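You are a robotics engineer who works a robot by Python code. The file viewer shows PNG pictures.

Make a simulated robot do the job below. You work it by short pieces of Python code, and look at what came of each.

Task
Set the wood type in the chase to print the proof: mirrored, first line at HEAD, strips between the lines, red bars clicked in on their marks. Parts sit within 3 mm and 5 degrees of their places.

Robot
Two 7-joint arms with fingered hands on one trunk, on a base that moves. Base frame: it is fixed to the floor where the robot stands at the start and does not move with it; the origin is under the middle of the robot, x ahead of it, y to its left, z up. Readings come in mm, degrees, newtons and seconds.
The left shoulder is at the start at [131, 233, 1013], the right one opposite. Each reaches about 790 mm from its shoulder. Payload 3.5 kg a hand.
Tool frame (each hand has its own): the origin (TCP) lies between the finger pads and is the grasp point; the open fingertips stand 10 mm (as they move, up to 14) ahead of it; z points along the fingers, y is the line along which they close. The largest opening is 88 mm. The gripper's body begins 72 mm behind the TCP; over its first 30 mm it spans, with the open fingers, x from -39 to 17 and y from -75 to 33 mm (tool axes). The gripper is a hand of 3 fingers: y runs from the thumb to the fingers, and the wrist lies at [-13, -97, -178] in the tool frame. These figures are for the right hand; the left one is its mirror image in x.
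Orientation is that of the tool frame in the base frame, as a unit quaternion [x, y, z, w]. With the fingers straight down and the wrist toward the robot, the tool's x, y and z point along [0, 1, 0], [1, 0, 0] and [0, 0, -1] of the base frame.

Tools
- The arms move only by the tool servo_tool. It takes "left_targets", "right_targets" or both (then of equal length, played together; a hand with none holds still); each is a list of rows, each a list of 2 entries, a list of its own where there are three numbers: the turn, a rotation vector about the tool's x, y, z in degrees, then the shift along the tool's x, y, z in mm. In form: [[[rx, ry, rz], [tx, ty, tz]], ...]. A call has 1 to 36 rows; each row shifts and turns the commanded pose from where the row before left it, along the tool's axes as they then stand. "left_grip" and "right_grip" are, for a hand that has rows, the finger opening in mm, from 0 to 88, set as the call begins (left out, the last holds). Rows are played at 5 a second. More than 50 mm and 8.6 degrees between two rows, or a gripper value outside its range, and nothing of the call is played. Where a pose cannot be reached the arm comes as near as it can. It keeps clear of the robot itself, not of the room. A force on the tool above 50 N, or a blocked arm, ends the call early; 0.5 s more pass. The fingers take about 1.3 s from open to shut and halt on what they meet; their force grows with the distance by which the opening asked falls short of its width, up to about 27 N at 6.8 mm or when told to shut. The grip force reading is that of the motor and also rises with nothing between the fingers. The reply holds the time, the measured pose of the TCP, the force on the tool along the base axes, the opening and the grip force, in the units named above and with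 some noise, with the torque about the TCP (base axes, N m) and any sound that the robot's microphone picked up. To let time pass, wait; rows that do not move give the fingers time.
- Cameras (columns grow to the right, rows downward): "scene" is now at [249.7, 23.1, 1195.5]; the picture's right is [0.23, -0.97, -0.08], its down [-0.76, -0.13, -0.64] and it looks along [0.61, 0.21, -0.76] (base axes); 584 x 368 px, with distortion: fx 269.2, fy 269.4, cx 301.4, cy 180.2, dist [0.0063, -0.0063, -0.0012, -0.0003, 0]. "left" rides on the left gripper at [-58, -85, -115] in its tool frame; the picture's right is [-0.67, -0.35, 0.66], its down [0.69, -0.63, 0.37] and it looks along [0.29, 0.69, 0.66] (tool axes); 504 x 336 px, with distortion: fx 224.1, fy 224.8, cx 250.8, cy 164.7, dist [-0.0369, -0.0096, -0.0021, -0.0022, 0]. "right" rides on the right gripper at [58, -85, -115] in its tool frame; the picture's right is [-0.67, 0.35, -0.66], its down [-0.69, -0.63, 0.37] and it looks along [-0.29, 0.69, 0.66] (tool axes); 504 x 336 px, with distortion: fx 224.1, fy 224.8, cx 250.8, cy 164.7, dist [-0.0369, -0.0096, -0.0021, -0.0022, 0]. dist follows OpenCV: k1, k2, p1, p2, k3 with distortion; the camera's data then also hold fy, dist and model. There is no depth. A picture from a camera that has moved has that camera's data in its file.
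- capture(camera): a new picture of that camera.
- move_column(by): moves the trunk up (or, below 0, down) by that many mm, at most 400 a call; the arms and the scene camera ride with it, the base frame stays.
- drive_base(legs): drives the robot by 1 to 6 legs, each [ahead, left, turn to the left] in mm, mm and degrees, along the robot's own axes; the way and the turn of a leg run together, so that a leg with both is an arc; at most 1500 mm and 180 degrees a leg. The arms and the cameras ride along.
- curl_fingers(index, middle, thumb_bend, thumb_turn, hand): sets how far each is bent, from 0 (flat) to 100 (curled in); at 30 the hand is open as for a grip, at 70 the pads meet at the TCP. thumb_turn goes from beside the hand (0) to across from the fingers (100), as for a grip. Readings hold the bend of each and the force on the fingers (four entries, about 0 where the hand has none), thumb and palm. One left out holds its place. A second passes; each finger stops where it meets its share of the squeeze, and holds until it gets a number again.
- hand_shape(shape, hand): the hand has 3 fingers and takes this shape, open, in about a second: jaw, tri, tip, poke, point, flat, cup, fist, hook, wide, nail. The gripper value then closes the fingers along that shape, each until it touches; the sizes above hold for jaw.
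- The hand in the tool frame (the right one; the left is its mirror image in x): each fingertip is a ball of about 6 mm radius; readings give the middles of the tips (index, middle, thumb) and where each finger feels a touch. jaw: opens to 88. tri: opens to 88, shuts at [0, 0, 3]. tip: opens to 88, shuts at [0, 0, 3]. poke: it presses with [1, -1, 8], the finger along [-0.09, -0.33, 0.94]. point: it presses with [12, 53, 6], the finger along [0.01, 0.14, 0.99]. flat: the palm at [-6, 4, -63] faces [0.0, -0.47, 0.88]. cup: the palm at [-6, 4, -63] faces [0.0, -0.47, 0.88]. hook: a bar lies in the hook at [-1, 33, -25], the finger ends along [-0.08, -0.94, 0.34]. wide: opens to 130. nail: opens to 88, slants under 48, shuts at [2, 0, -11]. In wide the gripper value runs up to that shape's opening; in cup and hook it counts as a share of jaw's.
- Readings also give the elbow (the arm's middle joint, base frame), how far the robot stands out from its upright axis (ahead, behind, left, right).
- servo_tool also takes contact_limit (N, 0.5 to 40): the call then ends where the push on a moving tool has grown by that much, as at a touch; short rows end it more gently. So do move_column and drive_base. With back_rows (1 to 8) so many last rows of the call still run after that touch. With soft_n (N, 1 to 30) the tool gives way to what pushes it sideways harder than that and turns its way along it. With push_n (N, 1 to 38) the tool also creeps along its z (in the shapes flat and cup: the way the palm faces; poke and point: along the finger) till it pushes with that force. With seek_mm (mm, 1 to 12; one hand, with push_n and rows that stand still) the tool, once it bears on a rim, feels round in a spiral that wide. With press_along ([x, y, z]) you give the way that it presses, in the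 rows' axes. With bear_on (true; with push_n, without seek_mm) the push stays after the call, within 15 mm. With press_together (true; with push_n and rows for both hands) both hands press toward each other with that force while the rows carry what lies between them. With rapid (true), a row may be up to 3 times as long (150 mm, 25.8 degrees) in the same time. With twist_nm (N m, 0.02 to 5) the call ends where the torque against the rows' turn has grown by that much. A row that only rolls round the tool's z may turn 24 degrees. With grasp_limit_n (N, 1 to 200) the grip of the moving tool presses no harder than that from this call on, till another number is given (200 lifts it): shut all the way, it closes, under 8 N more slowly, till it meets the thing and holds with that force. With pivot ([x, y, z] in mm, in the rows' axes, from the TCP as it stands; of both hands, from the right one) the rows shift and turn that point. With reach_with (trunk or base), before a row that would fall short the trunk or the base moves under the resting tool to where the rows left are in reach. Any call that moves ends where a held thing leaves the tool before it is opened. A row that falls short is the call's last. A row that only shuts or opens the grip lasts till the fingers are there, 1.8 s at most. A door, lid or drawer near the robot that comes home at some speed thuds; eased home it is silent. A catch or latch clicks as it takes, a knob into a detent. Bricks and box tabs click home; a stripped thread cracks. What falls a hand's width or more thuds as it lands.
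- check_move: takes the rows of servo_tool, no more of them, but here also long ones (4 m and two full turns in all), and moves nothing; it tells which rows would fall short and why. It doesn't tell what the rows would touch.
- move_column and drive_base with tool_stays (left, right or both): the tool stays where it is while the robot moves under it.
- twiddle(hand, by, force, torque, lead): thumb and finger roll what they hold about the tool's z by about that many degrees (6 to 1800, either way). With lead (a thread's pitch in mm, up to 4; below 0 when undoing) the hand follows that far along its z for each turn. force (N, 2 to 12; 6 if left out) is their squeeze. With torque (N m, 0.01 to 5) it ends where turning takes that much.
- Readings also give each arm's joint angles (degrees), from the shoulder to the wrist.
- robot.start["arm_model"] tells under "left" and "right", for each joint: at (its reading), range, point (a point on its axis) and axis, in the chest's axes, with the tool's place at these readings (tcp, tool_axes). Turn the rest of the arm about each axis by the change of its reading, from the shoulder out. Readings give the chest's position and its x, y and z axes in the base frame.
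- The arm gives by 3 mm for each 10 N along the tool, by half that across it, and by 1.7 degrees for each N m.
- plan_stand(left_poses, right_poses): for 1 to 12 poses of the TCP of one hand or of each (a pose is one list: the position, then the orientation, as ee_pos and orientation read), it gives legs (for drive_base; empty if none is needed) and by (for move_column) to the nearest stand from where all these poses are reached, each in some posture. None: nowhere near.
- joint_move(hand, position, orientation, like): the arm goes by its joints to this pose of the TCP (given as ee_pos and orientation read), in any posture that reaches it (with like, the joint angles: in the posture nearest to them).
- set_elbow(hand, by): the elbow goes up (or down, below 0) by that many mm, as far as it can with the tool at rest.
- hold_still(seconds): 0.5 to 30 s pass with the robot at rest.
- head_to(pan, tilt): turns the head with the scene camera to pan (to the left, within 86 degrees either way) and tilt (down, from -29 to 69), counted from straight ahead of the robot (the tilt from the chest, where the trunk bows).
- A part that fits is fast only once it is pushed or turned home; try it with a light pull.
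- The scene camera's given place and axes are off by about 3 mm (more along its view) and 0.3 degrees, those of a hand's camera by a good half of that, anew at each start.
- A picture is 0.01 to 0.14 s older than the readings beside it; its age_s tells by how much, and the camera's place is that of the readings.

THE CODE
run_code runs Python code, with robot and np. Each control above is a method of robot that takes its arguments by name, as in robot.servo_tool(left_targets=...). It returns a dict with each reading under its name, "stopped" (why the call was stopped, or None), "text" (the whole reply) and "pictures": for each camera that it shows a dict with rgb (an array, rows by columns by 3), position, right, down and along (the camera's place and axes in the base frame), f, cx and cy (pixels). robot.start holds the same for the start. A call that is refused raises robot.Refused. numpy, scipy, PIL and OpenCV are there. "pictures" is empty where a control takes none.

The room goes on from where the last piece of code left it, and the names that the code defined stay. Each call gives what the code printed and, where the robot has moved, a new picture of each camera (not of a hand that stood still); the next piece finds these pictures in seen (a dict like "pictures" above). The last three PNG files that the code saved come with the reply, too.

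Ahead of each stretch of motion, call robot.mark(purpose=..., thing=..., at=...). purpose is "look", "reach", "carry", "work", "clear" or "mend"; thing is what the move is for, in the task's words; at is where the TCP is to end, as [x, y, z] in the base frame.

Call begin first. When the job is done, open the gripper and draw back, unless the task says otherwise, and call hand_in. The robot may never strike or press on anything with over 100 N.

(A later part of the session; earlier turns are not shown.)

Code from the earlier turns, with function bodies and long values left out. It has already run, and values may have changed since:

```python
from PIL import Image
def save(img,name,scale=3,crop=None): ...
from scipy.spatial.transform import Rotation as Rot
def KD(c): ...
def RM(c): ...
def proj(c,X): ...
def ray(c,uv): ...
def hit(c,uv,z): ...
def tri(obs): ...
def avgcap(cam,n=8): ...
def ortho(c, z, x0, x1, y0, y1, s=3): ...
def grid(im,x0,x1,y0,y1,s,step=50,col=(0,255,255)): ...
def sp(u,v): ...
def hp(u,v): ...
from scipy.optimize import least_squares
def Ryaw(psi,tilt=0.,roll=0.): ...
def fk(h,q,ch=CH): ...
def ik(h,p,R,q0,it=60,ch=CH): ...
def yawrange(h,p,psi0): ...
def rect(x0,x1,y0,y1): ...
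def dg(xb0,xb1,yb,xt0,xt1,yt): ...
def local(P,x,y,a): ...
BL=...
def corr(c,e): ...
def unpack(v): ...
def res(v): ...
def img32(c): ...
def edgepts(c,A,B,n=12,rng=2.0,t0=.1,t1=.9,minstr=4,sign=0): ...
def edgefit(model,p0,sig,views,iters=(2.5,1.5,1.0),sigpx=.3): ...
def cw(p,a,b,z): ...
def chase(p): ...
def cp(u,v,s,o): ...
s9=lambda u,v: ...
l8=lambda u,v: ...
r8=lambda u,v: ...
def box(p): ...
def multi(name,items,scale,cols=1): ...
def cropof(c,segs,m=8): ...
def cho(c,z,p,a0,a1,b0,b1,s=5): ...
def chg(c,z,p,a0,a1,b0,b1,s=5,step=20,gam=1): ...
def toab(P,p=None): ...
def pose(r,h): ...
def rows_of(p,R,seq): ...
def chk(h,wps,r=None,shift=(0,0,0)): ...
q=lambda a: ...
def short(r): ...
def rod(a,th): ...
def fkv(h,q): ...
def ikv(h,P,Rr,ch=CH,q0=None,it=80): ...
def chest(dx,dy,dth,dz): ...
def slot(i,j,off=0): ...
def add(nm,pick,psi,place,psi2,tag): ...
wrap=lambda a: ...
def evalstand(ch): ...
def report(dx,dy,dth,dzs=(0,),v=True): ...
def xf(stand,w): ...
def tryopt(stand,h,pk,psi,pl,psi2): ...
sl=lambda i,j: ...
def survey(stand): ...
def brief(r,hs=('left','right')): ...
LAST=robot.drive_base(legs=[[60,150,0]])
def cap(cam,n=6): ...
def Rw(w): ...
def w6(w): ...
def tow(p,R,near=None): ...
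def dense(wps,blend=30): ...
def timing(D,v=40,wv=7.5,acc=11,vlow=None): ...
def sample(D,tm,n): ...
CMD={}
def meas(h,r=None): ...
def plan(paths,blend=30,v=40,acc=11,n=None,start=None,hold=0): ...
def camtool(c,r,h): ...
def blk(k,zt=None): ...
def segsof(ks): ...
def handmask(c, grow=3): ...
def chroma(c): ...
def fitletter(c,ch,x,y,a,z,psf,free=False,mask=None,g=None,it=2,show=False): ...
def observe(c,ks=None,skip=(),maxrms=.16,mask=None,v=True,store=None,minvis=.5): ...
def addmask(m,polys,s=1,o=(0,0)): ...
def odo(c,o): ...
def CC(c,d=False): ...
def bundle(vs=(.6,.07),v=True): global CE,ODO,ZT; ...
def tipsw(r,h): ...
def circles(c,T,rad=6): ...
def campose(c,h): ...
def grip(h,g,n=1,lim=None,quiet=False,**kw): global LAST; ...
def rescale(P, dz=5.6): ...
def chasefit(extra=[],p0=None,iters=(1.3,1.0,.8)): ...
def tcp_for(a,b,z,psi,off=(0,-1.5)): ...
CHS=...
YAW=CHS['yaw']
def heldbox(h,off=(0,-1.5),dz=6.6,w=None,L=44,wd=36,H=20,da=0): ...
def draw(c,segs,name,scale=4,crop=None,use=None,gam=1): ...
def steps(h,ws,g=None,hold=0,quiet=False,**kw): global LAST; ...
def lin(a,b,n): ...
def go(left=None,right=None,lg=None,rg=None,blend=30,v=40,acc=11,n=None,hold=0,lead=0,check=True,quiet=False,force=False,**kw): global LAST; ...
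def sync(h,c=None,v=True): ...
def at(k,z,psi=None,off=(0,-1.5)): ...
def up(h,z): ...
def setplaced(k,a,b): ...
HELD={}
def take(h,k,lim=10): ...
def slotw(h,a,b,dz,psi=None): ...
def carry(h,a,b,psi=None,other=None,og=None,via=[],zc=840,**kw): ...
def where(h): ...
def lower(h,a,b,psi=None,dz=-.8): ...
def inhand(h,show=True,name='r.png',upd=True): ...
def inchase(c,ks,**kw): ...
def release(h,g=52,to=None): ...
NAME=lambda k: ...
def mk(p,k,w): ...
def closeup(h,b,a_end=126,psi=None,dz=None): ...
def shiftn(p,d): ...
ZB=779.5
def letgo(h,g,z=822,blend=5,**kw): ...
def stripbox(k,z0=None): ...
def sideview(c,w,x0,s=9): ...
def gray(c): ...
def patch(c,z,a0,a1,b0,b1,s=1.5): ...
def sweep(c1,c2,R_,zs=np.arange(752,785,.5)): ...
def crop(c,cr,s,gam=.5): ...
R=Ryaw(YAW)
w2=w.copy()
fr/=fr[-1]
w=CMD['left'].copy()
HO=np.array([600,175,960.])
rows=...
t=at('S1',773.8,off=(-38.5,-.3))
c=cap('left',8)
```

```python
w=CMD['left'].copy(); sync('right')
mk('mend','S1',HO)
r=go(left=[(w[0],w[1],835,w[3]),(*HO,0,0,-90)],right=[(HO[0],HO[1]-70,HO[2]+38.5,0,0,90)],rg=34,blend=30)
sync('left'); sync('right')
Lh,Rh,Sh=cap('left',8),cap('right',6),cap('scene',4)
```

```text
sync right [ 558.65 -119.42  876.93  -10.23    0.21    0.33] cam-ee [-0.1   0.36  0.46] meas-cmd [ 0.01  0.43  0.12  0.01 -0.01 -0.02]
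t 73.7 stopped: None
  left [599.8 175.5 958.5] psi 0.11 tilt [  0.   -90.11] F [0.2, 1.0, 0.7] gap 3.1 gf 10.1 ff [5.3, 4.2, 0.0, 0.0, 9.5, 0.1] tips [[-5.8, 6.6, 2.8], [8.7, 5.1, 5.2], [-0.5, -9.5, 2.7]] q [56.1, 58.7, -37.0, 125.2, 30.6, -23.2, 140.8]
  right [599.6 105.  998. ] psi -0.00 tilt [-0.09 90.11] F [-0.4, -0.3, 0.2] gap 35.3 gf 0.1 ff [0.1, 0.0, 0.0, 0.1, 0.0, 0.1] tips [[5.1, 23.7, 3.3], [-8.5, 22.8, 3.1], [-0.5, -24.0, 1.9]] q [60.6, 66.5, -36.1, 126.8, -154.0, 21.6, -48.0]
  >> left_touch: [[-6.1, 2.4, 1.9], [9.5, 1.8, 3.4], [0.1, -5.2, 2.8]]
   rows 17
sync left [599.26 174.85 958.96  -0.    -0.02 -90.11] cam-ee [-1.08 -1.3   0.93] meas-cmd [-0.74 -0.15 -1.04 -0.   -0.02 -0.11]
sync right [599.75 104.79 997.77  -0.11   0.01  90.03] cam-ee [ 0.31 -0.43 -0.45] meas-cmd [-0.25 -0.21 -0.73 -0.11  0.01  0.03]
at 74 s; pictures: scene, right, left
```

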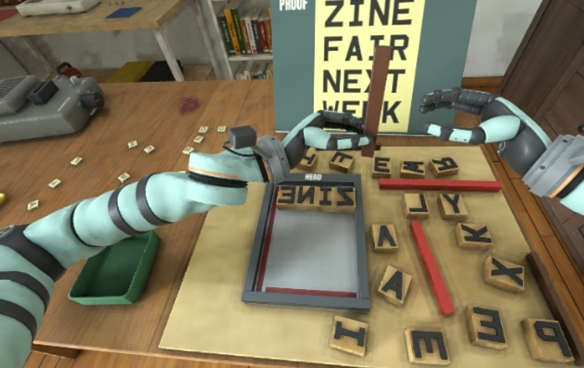

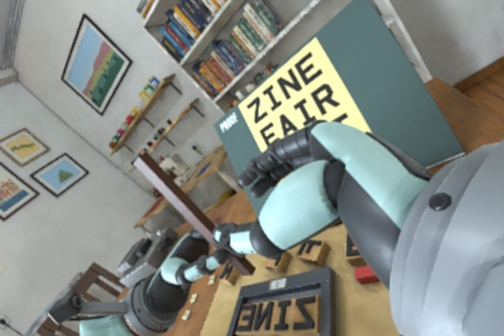

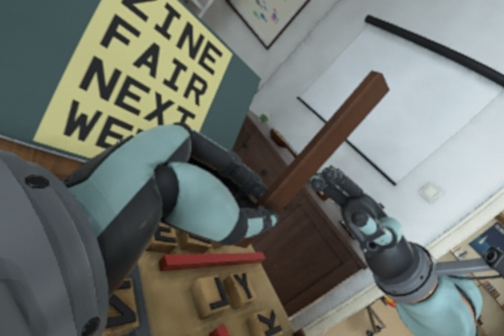

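```python
def box6(R0_,c0):
    def m(p):
        R=R0_@Rot.from_rotvec(np.radians([p['rx'],p['ry'],p['rz']])).as_matrix(); o=c0+R0_@np.array([p['x'],p['y'],p['z']])
        f=lambda i,j,k:o+R@np.array([i*p['L']/2,j*p['w']/2,k*p['h']/2]); s={}; N={1:'+',-1:'-'}
        for a in(1,-1):
            for b in(1,-1):
                s['L'+N[a]+N[b]]=f(-1,a,b),f(1,a,b); s['W'+N[a]+N[b]]=f(a,-1,b),f(a,1,b); s['H'+N[a]+N[b]]=f(a,b,-1),f(a,b,1)
        m.R,m.o=R,o
        return s
    return m
w=CMD['left']; MB=box6(Rw(w),w[:3])
p0=dict(x=-38.5,y=1.5,z=4,rx=0,ry=0,rz=-5.5,L=144,w=8,h=16)
# corners picked in the three pictures (top end, near face)
X1,e1=tri([(CC(Sh),np.array([390.5,46.5])),(CC(Lh),np.array([388.5,89.])),(CC(Rh),np.array([137.,158.]))]); print(((X1-w[:3])@Rw(w)).round(1),e1)
multi('s.png',[(CC(Sh),MB(p0),(330,35,450,165)),(CC(Lh),MB(p0),(230,60,400,255)),(CC(Rh),MB(p0),(120,140,270,290))],4,3)
```

```text
[-110.8    7.    13.7] [array([-0.3,  0.6]), array([-0.3,  0.2]), array([-0.5, -0.8])]
at 74 s; pictures: none, as the robot has not moved
```

```python
p0=dict(x=-39,y=2.5,z=4.5,rx=0,ry=1.3,rz=-6.5,L=144,w=8,h=16)
vs=[(CC(Sh),[('L-+',.05,.55),('L--',.05,.55),('H--',.2,.8)]),(CC(Lh),[('L-+',.05,.65),('L+-',.05,.55),('L--',.05,.6),('H--',.2,.8)]),(CC(Rh),[('L++',.05,.6),('L--',.05,.55),('L-+',.05,.6),('W-+',.2,.8)])]
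PS,rep=edgefit(MB,p0,dict(L=.05,w=.05,h=.05,rx=5),vs,iters=(3,2,1.5),sigpx=.5); print({k:round(float(v),2) for k,v in PS.items()},rep)
multi('s.png',[(CC(Sh),MB(PS),(330,35,450,165)),(CC(Lh),MB(PS),(230,60,400,255)),(CC(Rh),MB(PS),(120,140,270,290))],4,3)
Image.open('s.png').save('s.png')
```

```text
{'x': -39.91, 'y': 3.47, 'z': 7.75, 'rx': 2.25, 'ry': -0.3, 'rz': -6.93, 'L': 144.0, 'w': 7.86, 'h': 16.0} ['0:L-+ n11 -0.48/0.68', '0:L-- n3 -0.13/0.06', '0:H-- n2 +0.15/0.17', '1:L-+ n16 +0.15/0.35', '1:L+- n16 +0.10/0.30', '1:L-- n16 -0.16/0.73', '1:H-- n2 -0.23/0.08', '2:L++ n15 -0.23/0.14', '2:L-- n16 +0.03/0.18', '2:L-+ n16 +0.32/0.08', '2:W-+ n1 +0.36/0.00']
at 74 s; pictures: none, as the robot has not moved
```

View /workdir/runs/start0/s.png

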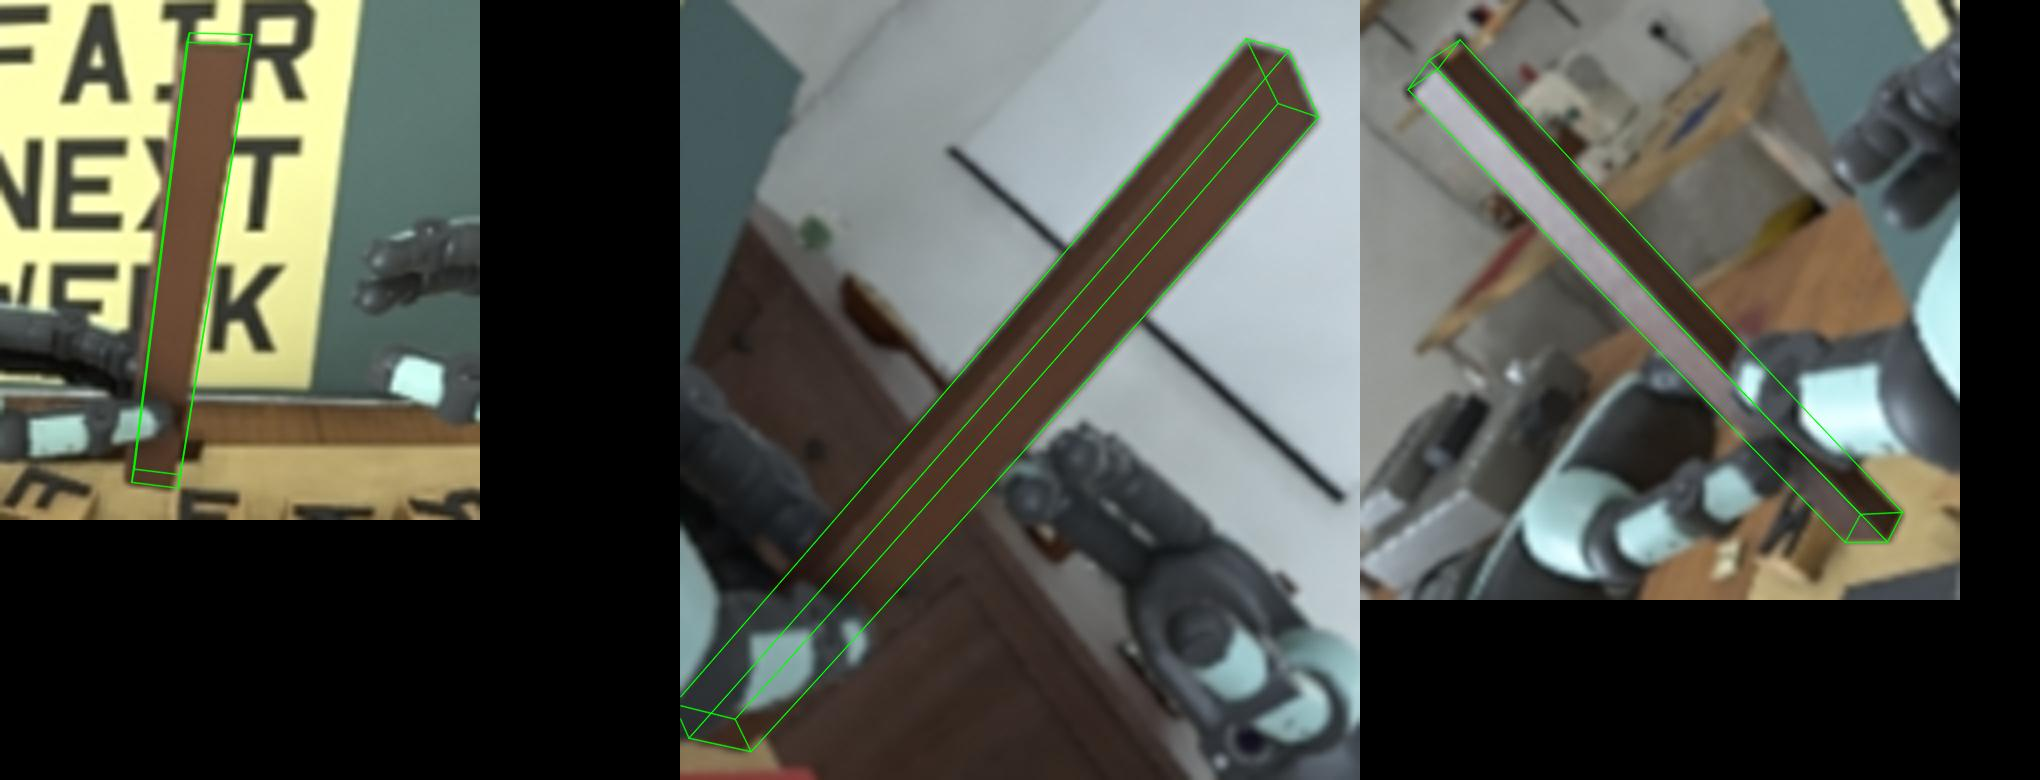

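```python
wl=CMD['left']; P=wl[:3]+Rw(wl)@np.array([-40.9,5.5,12.0]); t=(*P,0,0,90); mk('mend','S1',t)
go(right=[(P[0],P[1]-25,P[2],0,0,90),t],rg=26,blend=12,v=20,acc=6); sync('right')
print('right tips in left frame',((tipsw(LAST,'right')-wl[:3])@Rw(wl)).round(1))
assert np.abs(LAST['right_ft_force']).max()<2.5
r=grip('right',0,lim=10); brief(r,['left'])
```

```text
t 75.9 stopped: None
  right [ 603.5  162.3 1000.8] psi -0.00 tilt [-0.09 90.11] F [-0.4, 0.3, 0.3] gap 26.8 gf 0.1 ff [0.1, 0.1, 0.0, 0.0, 0.0, 0.0] tips [[4.4, 19.4, 3.1], [-9.2, 19.3, 2.9], [0.2, -19.5, 1.5]] q [62.7, 50.1, -34.2, 124.0, -156.9, 35.6, -61.7]
  >> left_touch: [[-6.2, 3.1, 2.9], [8.4, 1.8, 3.0], [0.3, -5.2, 3.0]]
   rows 6
sync right [ 603.82  162.1  1001.1     0.06   -0.03   89.94] cam-ee [ 0.64 -0.4   0.6 ] meas-cmd [-0.94 -0.83  1.22  0.06 -0.03 -0.06]
right tips in left frame [[-46.3  23.6   9.5]
 [-32.7  23.6   9.7]
 [-42.  -15.3  11.1]]
t 77.4 stopped: None
  right [ 603.5  162.3 1000.8] psi -0.00 tilt [-0.09 90.11] F [-0.4, 0.1, -0.9] gap 2.0 gf 10.6 ff [5.5, 0.8, 0.0, 0.0, 6.9, 0.1] tips [[4.8, 3.5, 3.5], [-9.0, 5.3, 2.8], [0.3, -12.1, 2.8]] q [62.8, 50.1, -34.2, 124.0, -156.8, 35.7, -61.7]
  >> left_mean force: [-0.01, 0.03, -0.2]
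  >> left_touch: [[-4.6, 2.7, 3.2], [9.1, 2.7, 3.5], [0.3, -5.6, 2.1]]
  >> right_mean force: [0.16, -0.09, -0.01]
  >> right_touch: [[5.9, -0.3, 4.0], [-8.6, 0.0, 3.6], [0.2, -7.8, 2.7]]
t 77.4 stopped: None
  left [599.9 175.9 958.6] psi 0.06 tilt [ -0.04 -90.17] F [0.7, 0.4, 0.9] gap 2.9 gf 9.9 ff [5.5, 4.6, 0.0, 0.1, 9.7, 0.1] tips [[-4.5, 6.0, 2.9], [9.8, 5.7, 4.3], [-0.5, -9.5, 2.7]] q [56.1, 58.7, -37.0, 125.2, 30.5, -23.2, 140.8]
  >> left_mean force: [-0.01, 0.03, -0.2]
  >> left_touch: [[-4.6, 2.7, 3.2], [9.1, 2.7, 3.5], [0.3, -5.6, 2.1]]
  >> right_mean force: [0.16, -0.09, -0.01]
  >> right_touch: [[5.9, -0.3, 4.0], [-8.6, 0.0, 3.6], [0.2, -7.8, 2.7]]
at 77 s; pictures: scene, right
```

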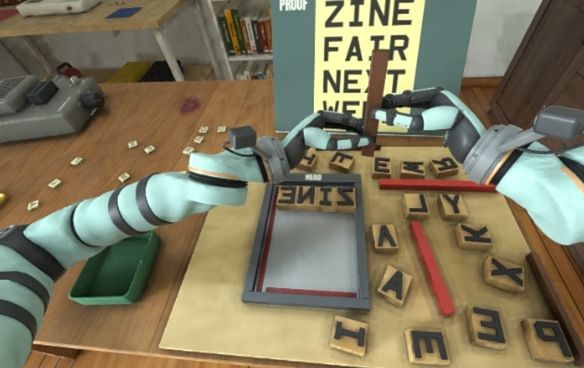

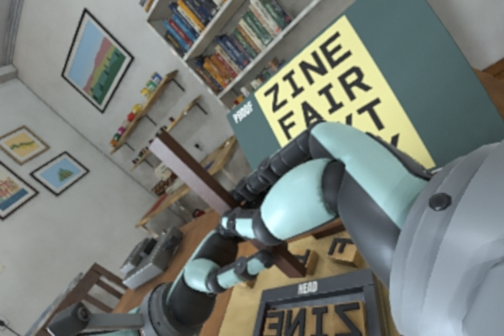

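```python
wl=CMD['left'].copy(); wr=CMD['right'].copy()
mk('clear','S1',(wl[0],wl[1]+60,wl[2]))
go(left=[(wl[0],wl[1]+55,wl[2],0,0,-90)],lg=40,lead=1,check=False,quiet=True); brief(LAST,['right'])
HELD['right']=dict(k='S1',off=(-1,-3),hz=14.5)
t=tcp_for(74,104,812,YAW-5,HELD['right']['off']); mk('carry','S1',(t[0],t[1],794))
r=go(left=[(600,380,950,0,0,-50),(620,470,900,-10,0,0)],right=[(t[0]+20,t[1]-60,900,t[3],0,20),(t[0],t[1],850,t[3]),t],blend=45)
sync('left'); sync('right')
Rh,Sh=cap('right',6),cap('scene',4)
```

```text
t 80.2 stopped: None
  right [ 603.6  162.4 1000.7] psi -0.00 tilt [-0.09 90.11] F [-0.2, -0.6, -0.2] gap 1.2 gf 10.3 ff [7.7, 3.9, 0.1, 0.1, 11.4, 0.0] tips [[6.5, 4.2, 4.0], [-10.1, 4.9, 2.7], [-0.4, -10.2, 2.8]] q [62.8, 50.0, -34.2, 123.9, -156.8, 35.6, -61.7]
  >> right_touch: [[6.1, 0.7, 4.2], [-9.6, 0.1, 1.9], [0.3, -7.1, 3.3]]
t 85.3 stopped: None
  left [619.8 470.  899.4] psi -9.82 tilt [0.18 0.15] F [-1.0, 0.9, 0.4] gap 39.9 gf 0.1 ff [0.1, 0.0, 0.0, 0.1, 0.0, 0.1] tips [[-4.5, 25.2, 2.8], [10.6, 25.5, 2.9], [-0.4, -27.1, 3.0]] q [63.3, 92.1, -30.4, 115.5, 101.1, -79.6, 58.5]
  right [544.7 245.1 811.8] psi 3.56 tilt [-0.08  0.08] F [0.9, 0.1, 0.4] gap 1.9 gf 10.1 ff [7.0, 4.0, 0.0, 0.1, 11.0, 0.0] tips [[4.3, 4.7, 3.8], [-8.8, 4.0, 3.1], [2.1, -10.3, 2.4]] q [121.8, 24.5, -92.3, 106.4, -147.4, 96.3, -98.3]
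  >> right_touch: [[4.5, 2.4, 4.2], [-9.1, 0.4, 2.8], [0.1, -7.4, 2.3]]
   rows 16
sync left [619.85 470.12 899.44  -9.73   0.12   0.25] cam-ee [0.1  0.23 0.08] meas-cmd [-0.15  0.12 -0.56  0.27  0.12  0.25]
sync right [544.89 246.   810.92   3.63  -0.06   0.15] cam-ee [ 0.38  1.81 -1.77] meas-cmd [ 0.51  1.54 -1.08  0.18 -0.06  0.15]
at 85 s; pictures: scene, right, left
```

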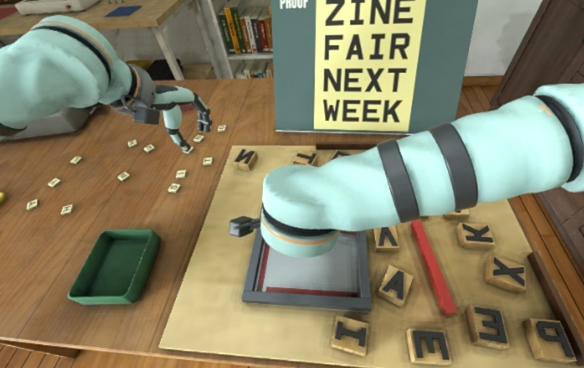

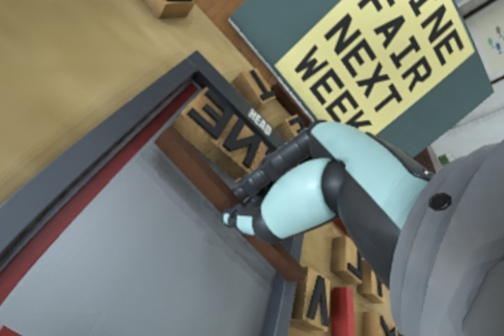

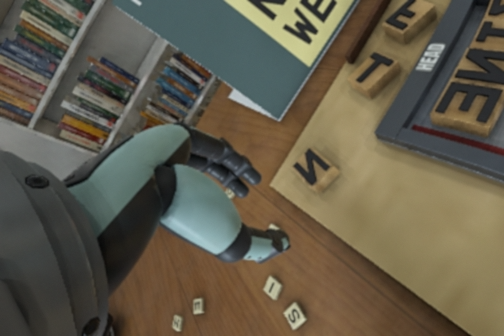

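```python
def heldbar(h,c,p0,use,sig=None,name='r.png',cr=None,iters=(4,2.5,1.5),extra=[]):
    P,R=campose(c,h); M=box6(R,P)
    p,rep=edgefit(M,p0,sig or dict(L=.05,w=.05,h=.05,rx=3,y=.6,z=3),[(CC(c),use)]+extra,iters=iters,sigpx=.5)
    print({k:round(float(v),2) for k,v in p.items()},rep)
    draw(CC(c),M(p),name,6,cr or cropof(CC(c),M(p),10),gam=.6); return p
p0=dict(x=-1,y=-3.4,z=4.5,rx=0,ry=0,rz=0,L=144,w=8,h=16)
P,R=campose(Rh,'right'); M=box6(R,P)
draw(CC(Rh),M(p0),'r.png',7,(140,110,320,300),gam=.6)
```

```text
at 85 s; pictures: r.png
```

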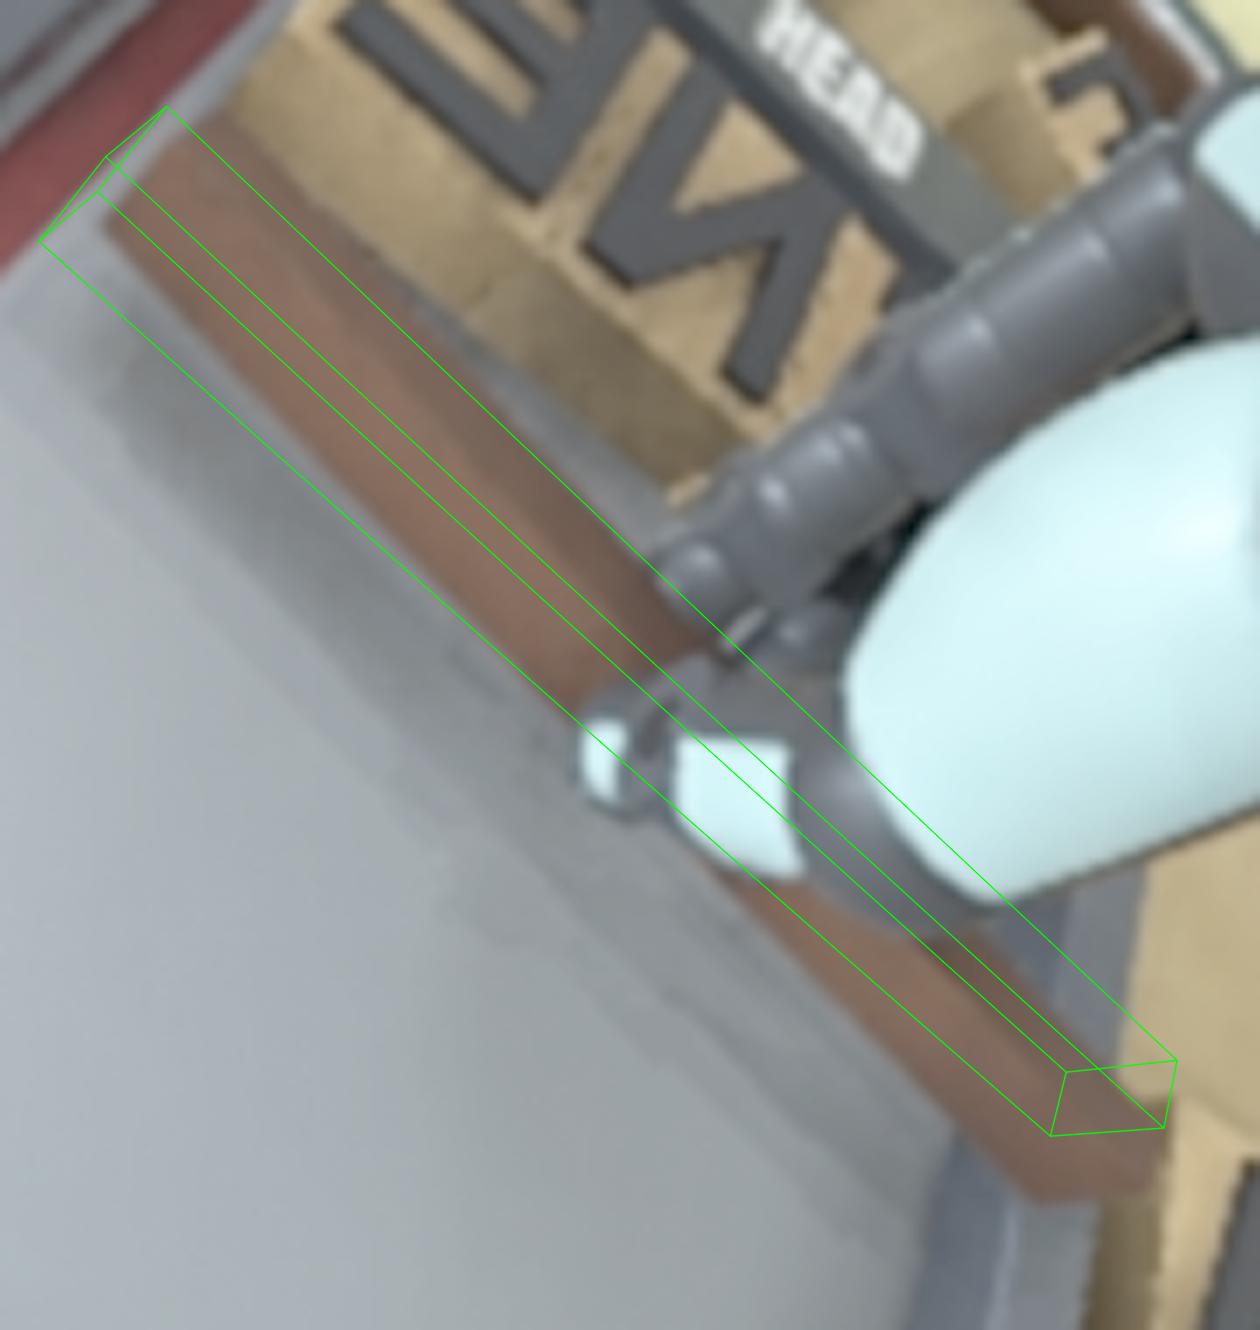

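```python
def pnp(M,p0,obs,sig):
    ks=list(p0); v0=np.array([p0[k] for k in ks],float); sg=np.array([sig.get(k,50) for k in ks])
    def res(v):
        s=M(dict(zip(ks,v))); return np.r_[(v-v0)/sg,np.concatenate([(proj(c,s[e][i][None])[0]-uv)/.6 for c,e,i,uv in obs])]
    r=least_squares(res,v0); return dict(zip(ks,r.x))
c=CC(Rh); q=lambda u,v:cp(u,v,7,(140,110))
p1=pnp(M,p0,[(c,'L+-',1,q(222,110)),(c,'L--',1,q(172,150)),(c,'L-+',1,q(102,225)),(c,'L-+',0,q(1037,1203)),(c,'L--',0,q(1150,1192))],dict(L=.05,w=.05,h=.05,rx=3,y=.6,z=3))
print({k:round(float(v),2) for k,v in p1.items()})
PS=heldbar('right',Rh,p1,[('L-+',.03,.3),('L-+',.6,.97),('L--',.03,.15),('L--',.6,.97),('L+-',.6,.92),('H+-',.2,.8),('H--',.2,.8)],iters=(2,1.5))
```

```text
{'x': -3.45, 'y': -3.17, 'z': 6.69, 'rx': 0.34, 'ry': -0.64, 'rz': 5.49, 'L': 144.0, 'w': 7.99, 'h': 15.99}
{'x': -2.7, 'y': -2.58, 'z': 7.56, 'rx': 5.15, 'ry': -1.32, 'rz': 6.55, 'L': 144.0, 'w': 7.94, 'h': 15.98} ['0:L-+ n9 -0.09/0.21', '0:L-+ n15 +0.00/0.10', '0:L-- n3 +0.20/0.30', '0:L-- n14 -0.26/0.34', '0:L+- n11 +0.44/0.44', '0:H+- n2 -0.05/0.12', '0:H-- n2 +0.06/0.12']
at 85 s; pictures: r.png
```

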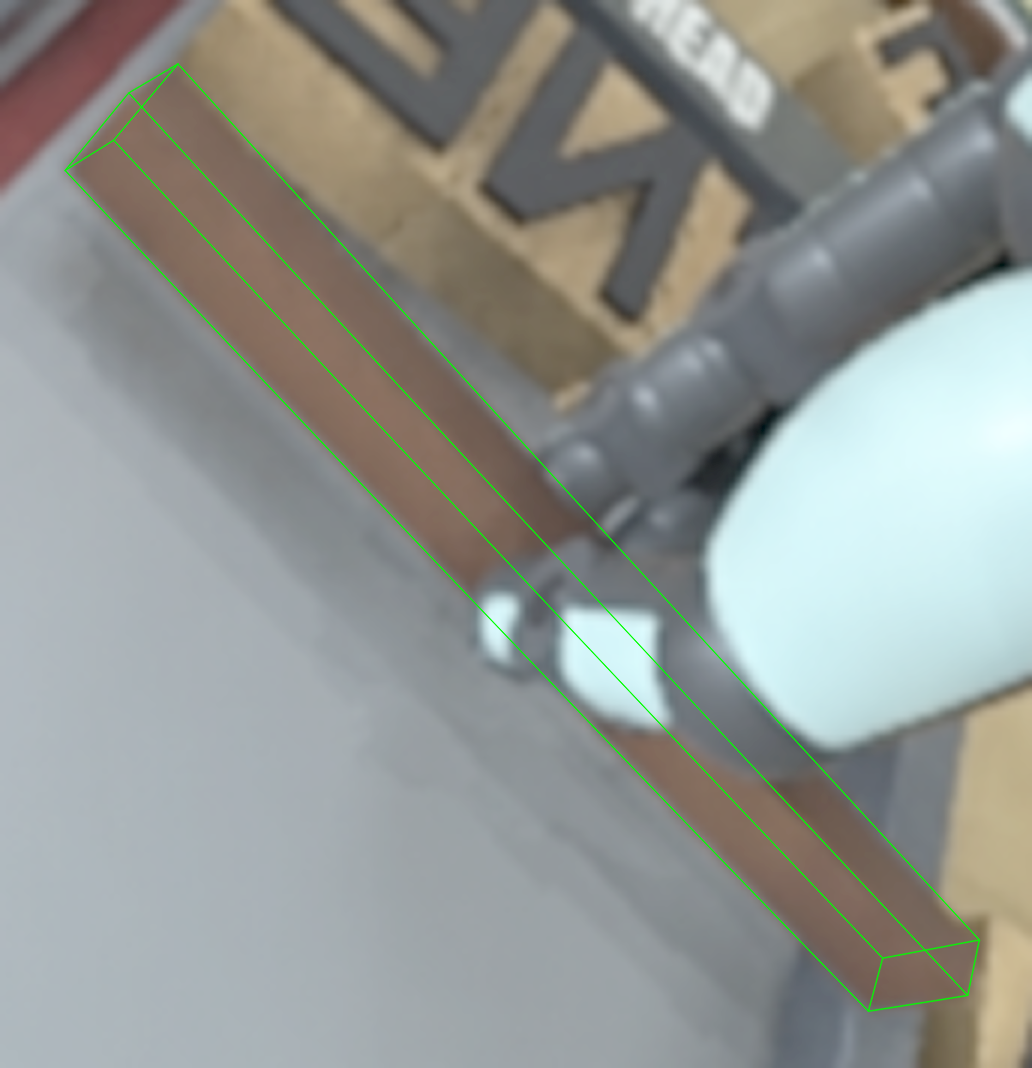

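```python
def barpose(p,a,b,zbot,below,yaw=None,k=(.6,.8,1)):
    # TCP pose that puts the held bar's middle over (a,b), its foot at zbot; below = from the fitted box's middle to the foot
    Rr=Rot.from_rotvec(np.radians([p['rx']*k[0],p['ry']*k[1],p['rz']*k[2]])).as_matrix(); yw=YAW if yaw is None else yaw
    Rt=Ryaw(yw)@Rr.T; P=cw(CHS,a,b,zbot+below)-Rt@np.array([p['x'],p['y'],p['z']])
    return tow(P,Rt,near=yw)
def barwhere(h,p,below):
    w=CMD[h]; R=Rw(w); o=w[:3]+R@np.array([p['x'],p['y'],p['z']]); Rb=R@Rot.from_rotvec(np.radians([p['rx'],p['ry'],p['rz']])).as_matrix()
    q=tow(o,Rb,near=w[3]); print('bar a,b',toab(o).round(2),'foot over bed',round(o[2]-below-ZB,2),'yaw,tilt,roll',(q[3:]-[YAW,0,0]).round(2)); return toab(o)
ZB=779.; ZM=772.
PS['x']=-3.0
go(right=[barpose(PS,76,102,ZB+16,10),barpose(PS,76,102,ZB+8,10),barpose(PS,74.5,102,ZB+1.5,10)],blend=3,v=12,acc=4); sync('right'); barwhere('right',PS,10)
Rh=cap('right',6); P,R=campose(Rh,'right')
draw(CC(Rh),{**box6(R,P)(PS),**chase(CHS)},'r.png',7,(140,90,330,310),gam=.6)
```

```text
t 86.7 stopped: None
  right [542.2 246.9 798.5] psi 15.19 tilt [-2.93  0.51] F [-0.3, -0.5, -0.2] gap 1.9 gf 9.9 ff [7.1, 4.3, 0.0, 0.1, 11.3, 0.0] tips [[4.3, 4.7, 3.8], [-9.3, 3.8, 2.8], [-0.1, -11.6, 2.6]] q [119.5, 27.0, -93.9, 110.6, -152.6, 88.2, -100.4]
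  >> right_touch: [[3.9, 2.0, 3.8], [-8.7, 0.3, 2.7], [-0.2, -7.0, 2.8]]
   rows 5
sync right [542.91 247.2  798.43  15.1   -3.04   0.42] cam-ee [ 1.41  0.6  -0.14] meas-cmd [-1.79 -0.22  0.19  0.1   0.1  -0.46]
bar a,b [ 74.48 103.81] foot over bed 1.72 yaw,tilt,roll [ 0.09  2.09 -0.85]
at 87 s; pictures: scene, right, r.png
```

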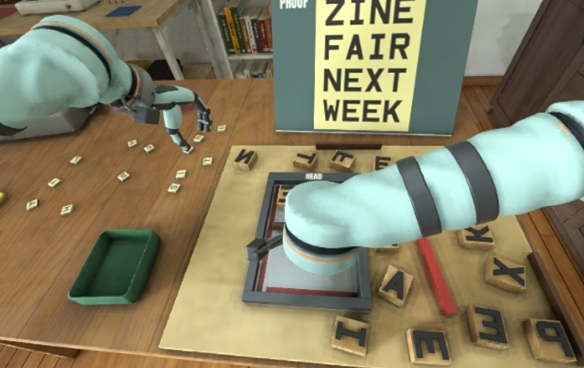

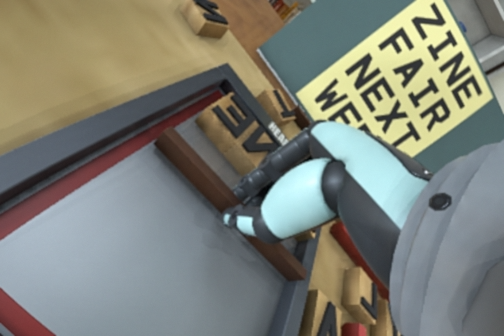

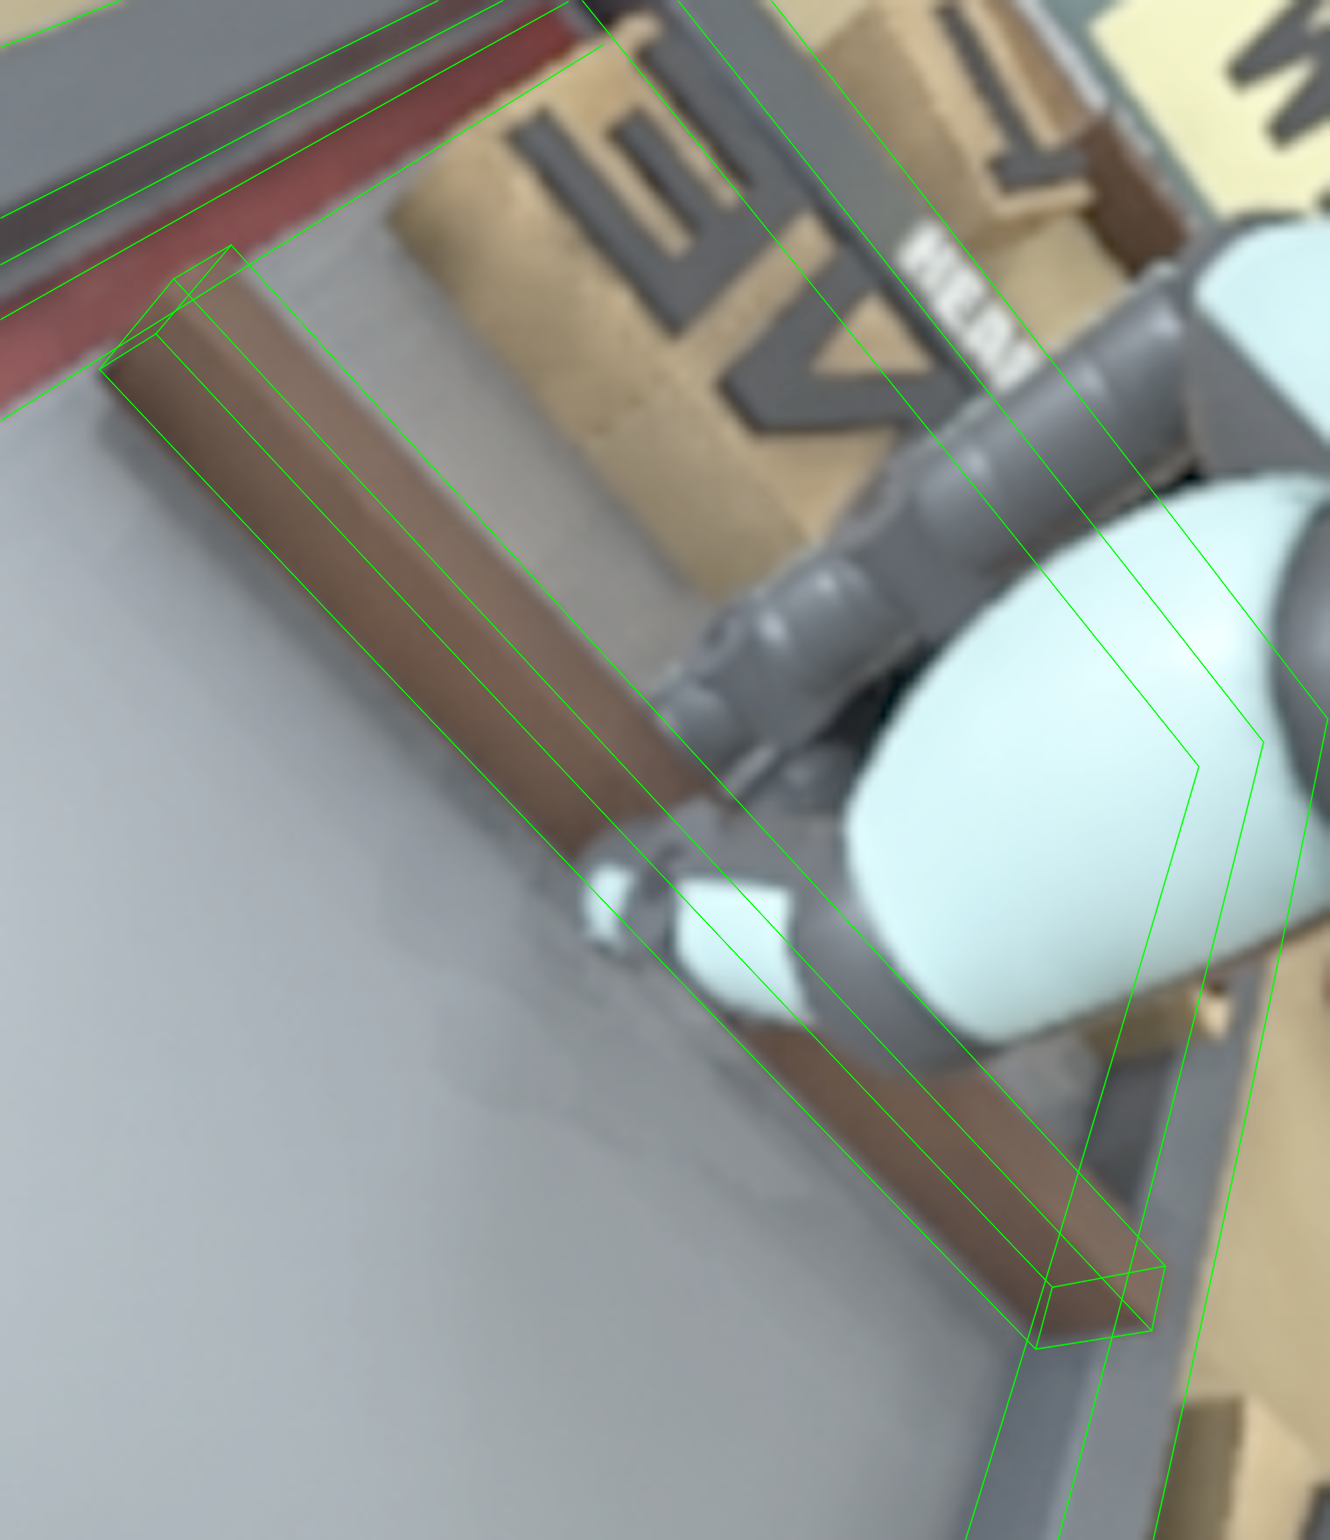

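```python
A1=barpose(PS,72.6,103.8,ZB+1.2,10); A2=barpose(PS,72.6,103.8,ZB-3.5,10)
steps('right',lin(CMD['right'],A1,2)+lin(A1,A2,7),contact_limit=2); sync('right'); barwhere('right',PS,10)
```

```text
t 87.9 stopped: stopped in row 3 (right hand): the force on the tool changed by as much as was asked; the commanded pose now lies on the row's line, as far along as the tool got
  right [543.3 245.6 799.2] psi 15.02 tilt [-2.99  1.  ] F [-1.0, 2.1, 0.2] gap 1.9 gf 9.4 ff [7.1, 4.2, 0.0, 0.1, 11.3, 0.1] tips [[4.3, 4.7, 3.8], [-9.3, 3.8, 2.8], [-0.1, -11.6, 2.6]] q [119.2, 27.6, -93.8, 110.9, -152.7, 87.8, -100.2]
  >> right_touch: [[4.0, 1.2, 4.5], [-9.3, 0.2, 2.1], [-0.6, -7.4, 2.1]]
sync right [543.45 245.74 799.08  15.09  -2.91   0.91] cam-ee [ 0.31  0.27 -0.25] meas-cmd [0.26 0.47 5.84 0.09 0.24 0.03]
bar a,b [ 73.02 103.5 ] foot over bed 2.34 yaw,tilt,roll [ 0.11  2.28 -0.37]
at 88 s; pictures: scene
```

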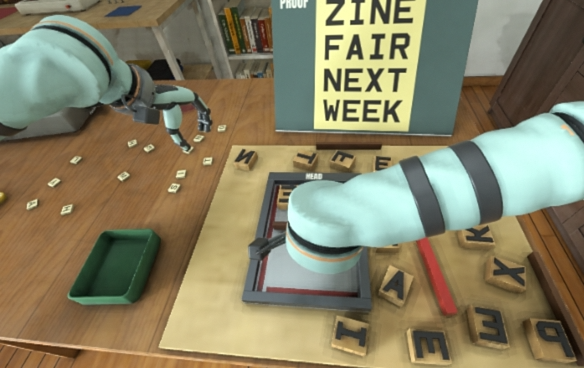

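```python
A1=barpose(PS,73.5,103.5,ZB+1.2,10); A2=barpose(PS,73.5,103.5,ZB-4,10)
steps('right',[A1]+lin(A1,A2,7),contact_limit=3); sync('right'); barwhere('right',PS,10)
```

```text
t 89.8 stopped: stopped in row 7 (right hand): the force on the tool changed by as much as was asked; the commanded pose now lies on the row's line, as far along as the tool got
  right [544.3 245.1 795.8] psi 14.52 tilt [-3.38  0.88] F [0.5, 1.9, 0.2] gap 1.9 gf 10.2 ff [7.3, 4.3, 0.0, 0.1, 11.2, 0.0] tips [[4.3, 4.7, 3.8], [-9.3, 3.8, 2.8], [-0.1, -11.6, 2.6]] q [119.0, 27.1, -94.4, 110.7, -153.7, 88.1, -99.3]
  >> right_touch: [[4.1, 1.7, 4.2], [-9.5, 0.3, 1.4], [0.5, -6.8, 2.4]]
sync right [544.36 245.87 795.67  14.62  -3.45   0.99] cam-ee [ 0.13  1.54 -0.27] meas-cmd [ 1.   -0.34  2.93 -0.38 -0.3   0.12]
bar a,b [ 73.05 102.54] foot over bed -1.09 yaw,tilt,roll [-0.37  1.75 -0.23]
at 90 s; pictures: scene, right
```

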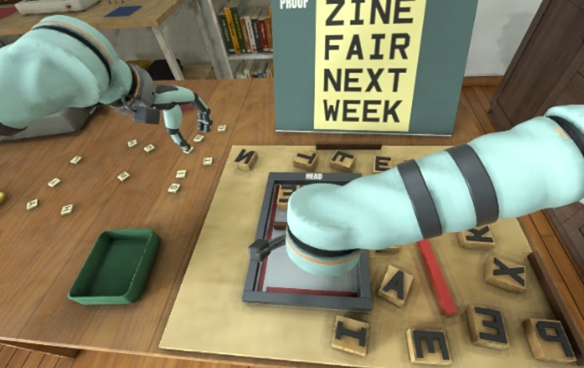

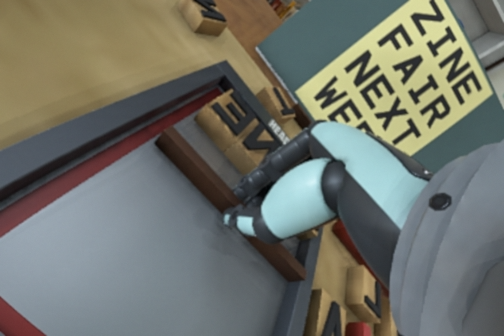

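```python
mk('clear','S1',up('right',830))
r=grip('right',15)
Rh=cap('right',6)
BL['S1']=[*cw(CHS,72.5,102.5,0)[:2],YAW]
def stripbox(k,z0=None): z0=ZM if z0 is None else z0; return dict(x=BL[k][0],y=BL[k][1],yaw=BL[k][2]+90,L=144,w=8,zt=z0+18,zb=z0+2)
draw(CC(Rh),box(stripbox('S1',ZB)),'r.png',6,(140,90,330,310),gam=.6)
```

```text
t 91.1 stopped: None
  right [544.4 244.7 795.4] psi 14.61 tilt [-3.38  0.87] F [-1.0, 0.2, 0.0] gap 15.4 gf 0.0 ff [0.0, 0.1, 0.0, 0.0, 0.1, 0.1] tips [[4.9, 14.8, 3.0], [-9.9, 12.9, 3.7], [0.0, -14.9, 2.7]] q [119.0, 27.1, -94.4, 110.7, -153.7, 88.1, -99.3]
  >> left_mean force: [-0.18, 0.12, -0.05]
  >> right_mean force: [0.24, 0.74, 0.59]
at 91 s; pictures: scene, right, r.png
```

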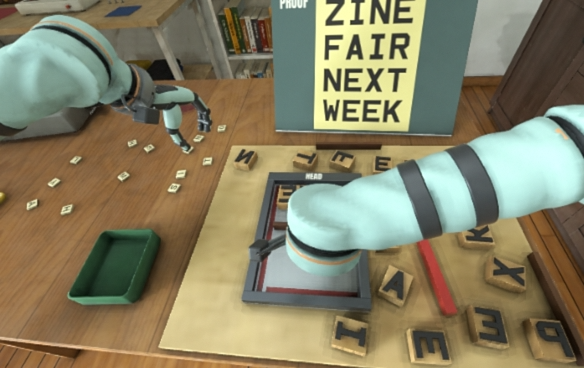

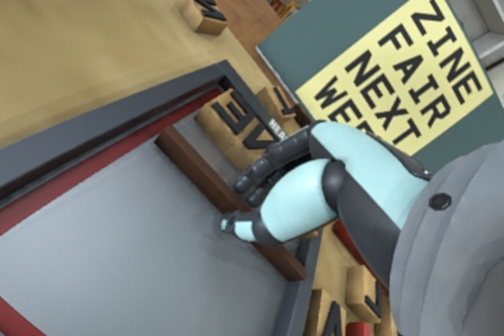

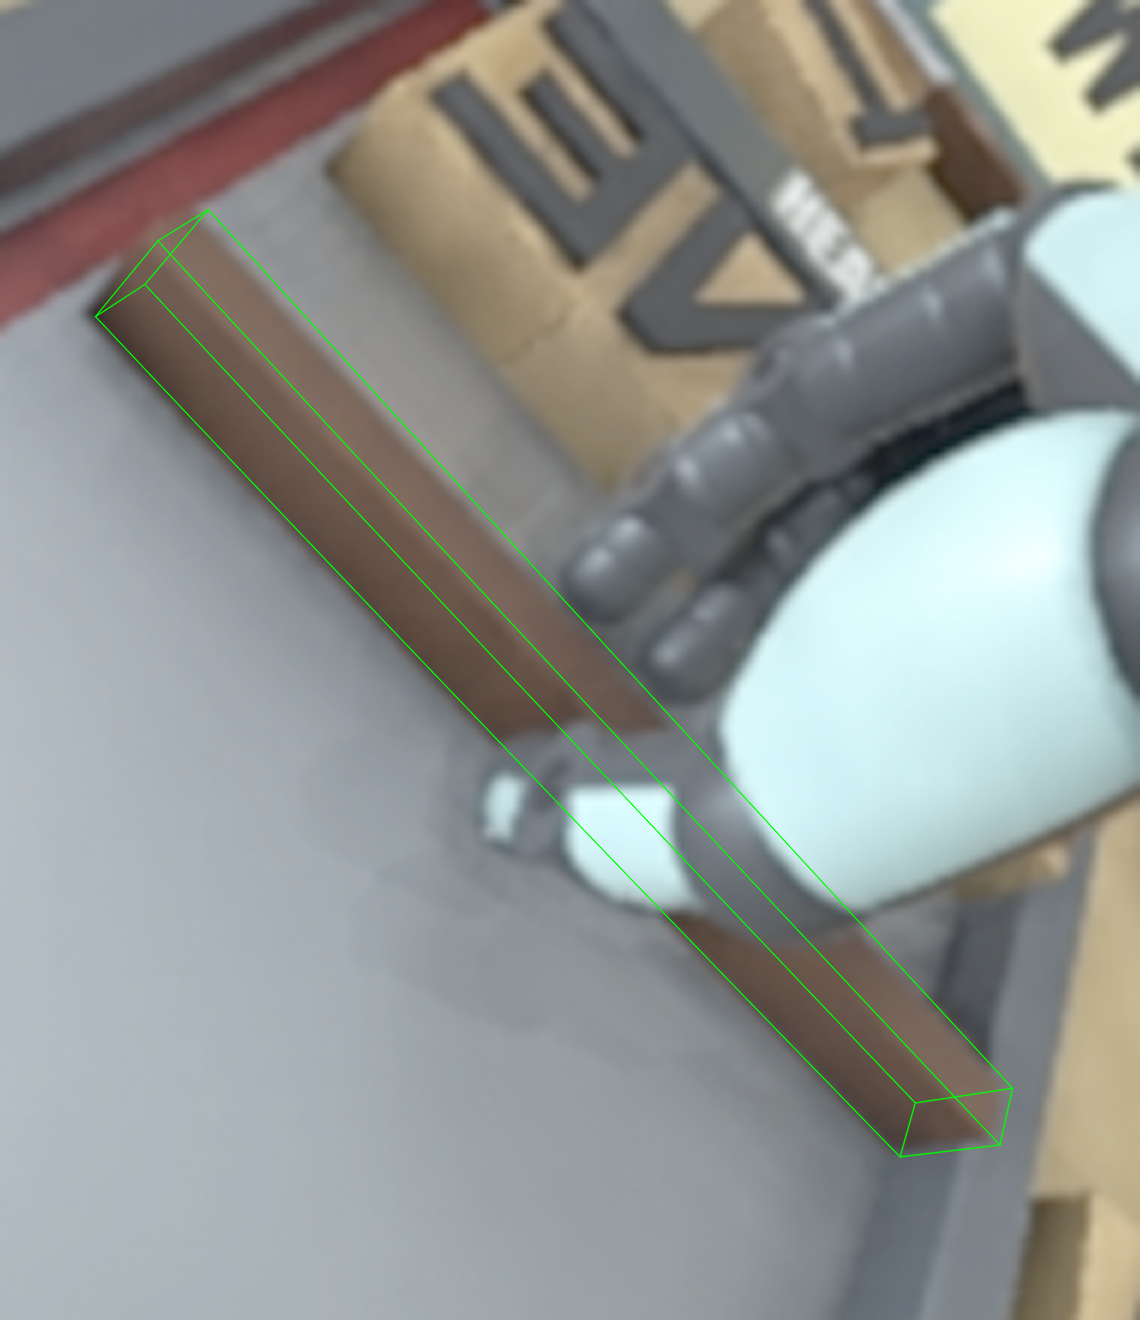

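```python
go(right=[up('right',860),(510,-90,880,-17)],blend=25); sync('right')
mk('reach','F',at('F',787))
LAST=robot.hand_shape(shape='tip',hand='left'); brief(LAST,['left']); print(LAST['left_bend'])
Sh=cap('scene',4); Lh=cap('left',6)
draw(CC(Sh),circles(CC(Sh),tipsw(LAST,'left'),5),'s.png',9,(120,65,240,165),gam=.8)
```

```text
t 94.6 stopped: None
  right [514.  -90.3 878.5] psi -16.58 tilt [0.44 0.18] F [-0.1, 0.2, 0.3] gap 15.4 gf 0.0 ff [0.1, 0.0, 0.0, 0.0, 0.1, 0.0] tips [[4.7, 12.8, 2.9], [-9.3, 13.4, 3.3], [-0.1, -13.7, 3.3]] q [166.9, 81.8, -147.8, 144.3, -134.9, 71.4, -91.2]
   rows 13
sync right [514.31 -90.77 879.13 -16.69   0.48   0.24] cam-ee [ 0.63 -0.94  1.25] meas-cmd [ 4.31 -0.77 -0.87  0.31  0.48  0.24]
t 95.5 stopped: None
  left [620.4 468.3 899. ] psi -9.82 tilt [0.18 0.15] F [0.0, 0.6, -0.5] gap 83.2 gf 0.0 ff [0.1, 0.0, 0.0, 0.0, 0.0, 0.0] tips [[-0.9, 48.8, 2.3], [7.5, -3.3, -36.1], [-0.3, -49.9, 1.3]] q [63.4, 92.1, -30.4, 115.4, 101.2, -79.6, 58.4]
[30.0, 90.0, 33.0, 98.0]
at 96 s; pictures: scene, right, left, s.png
```

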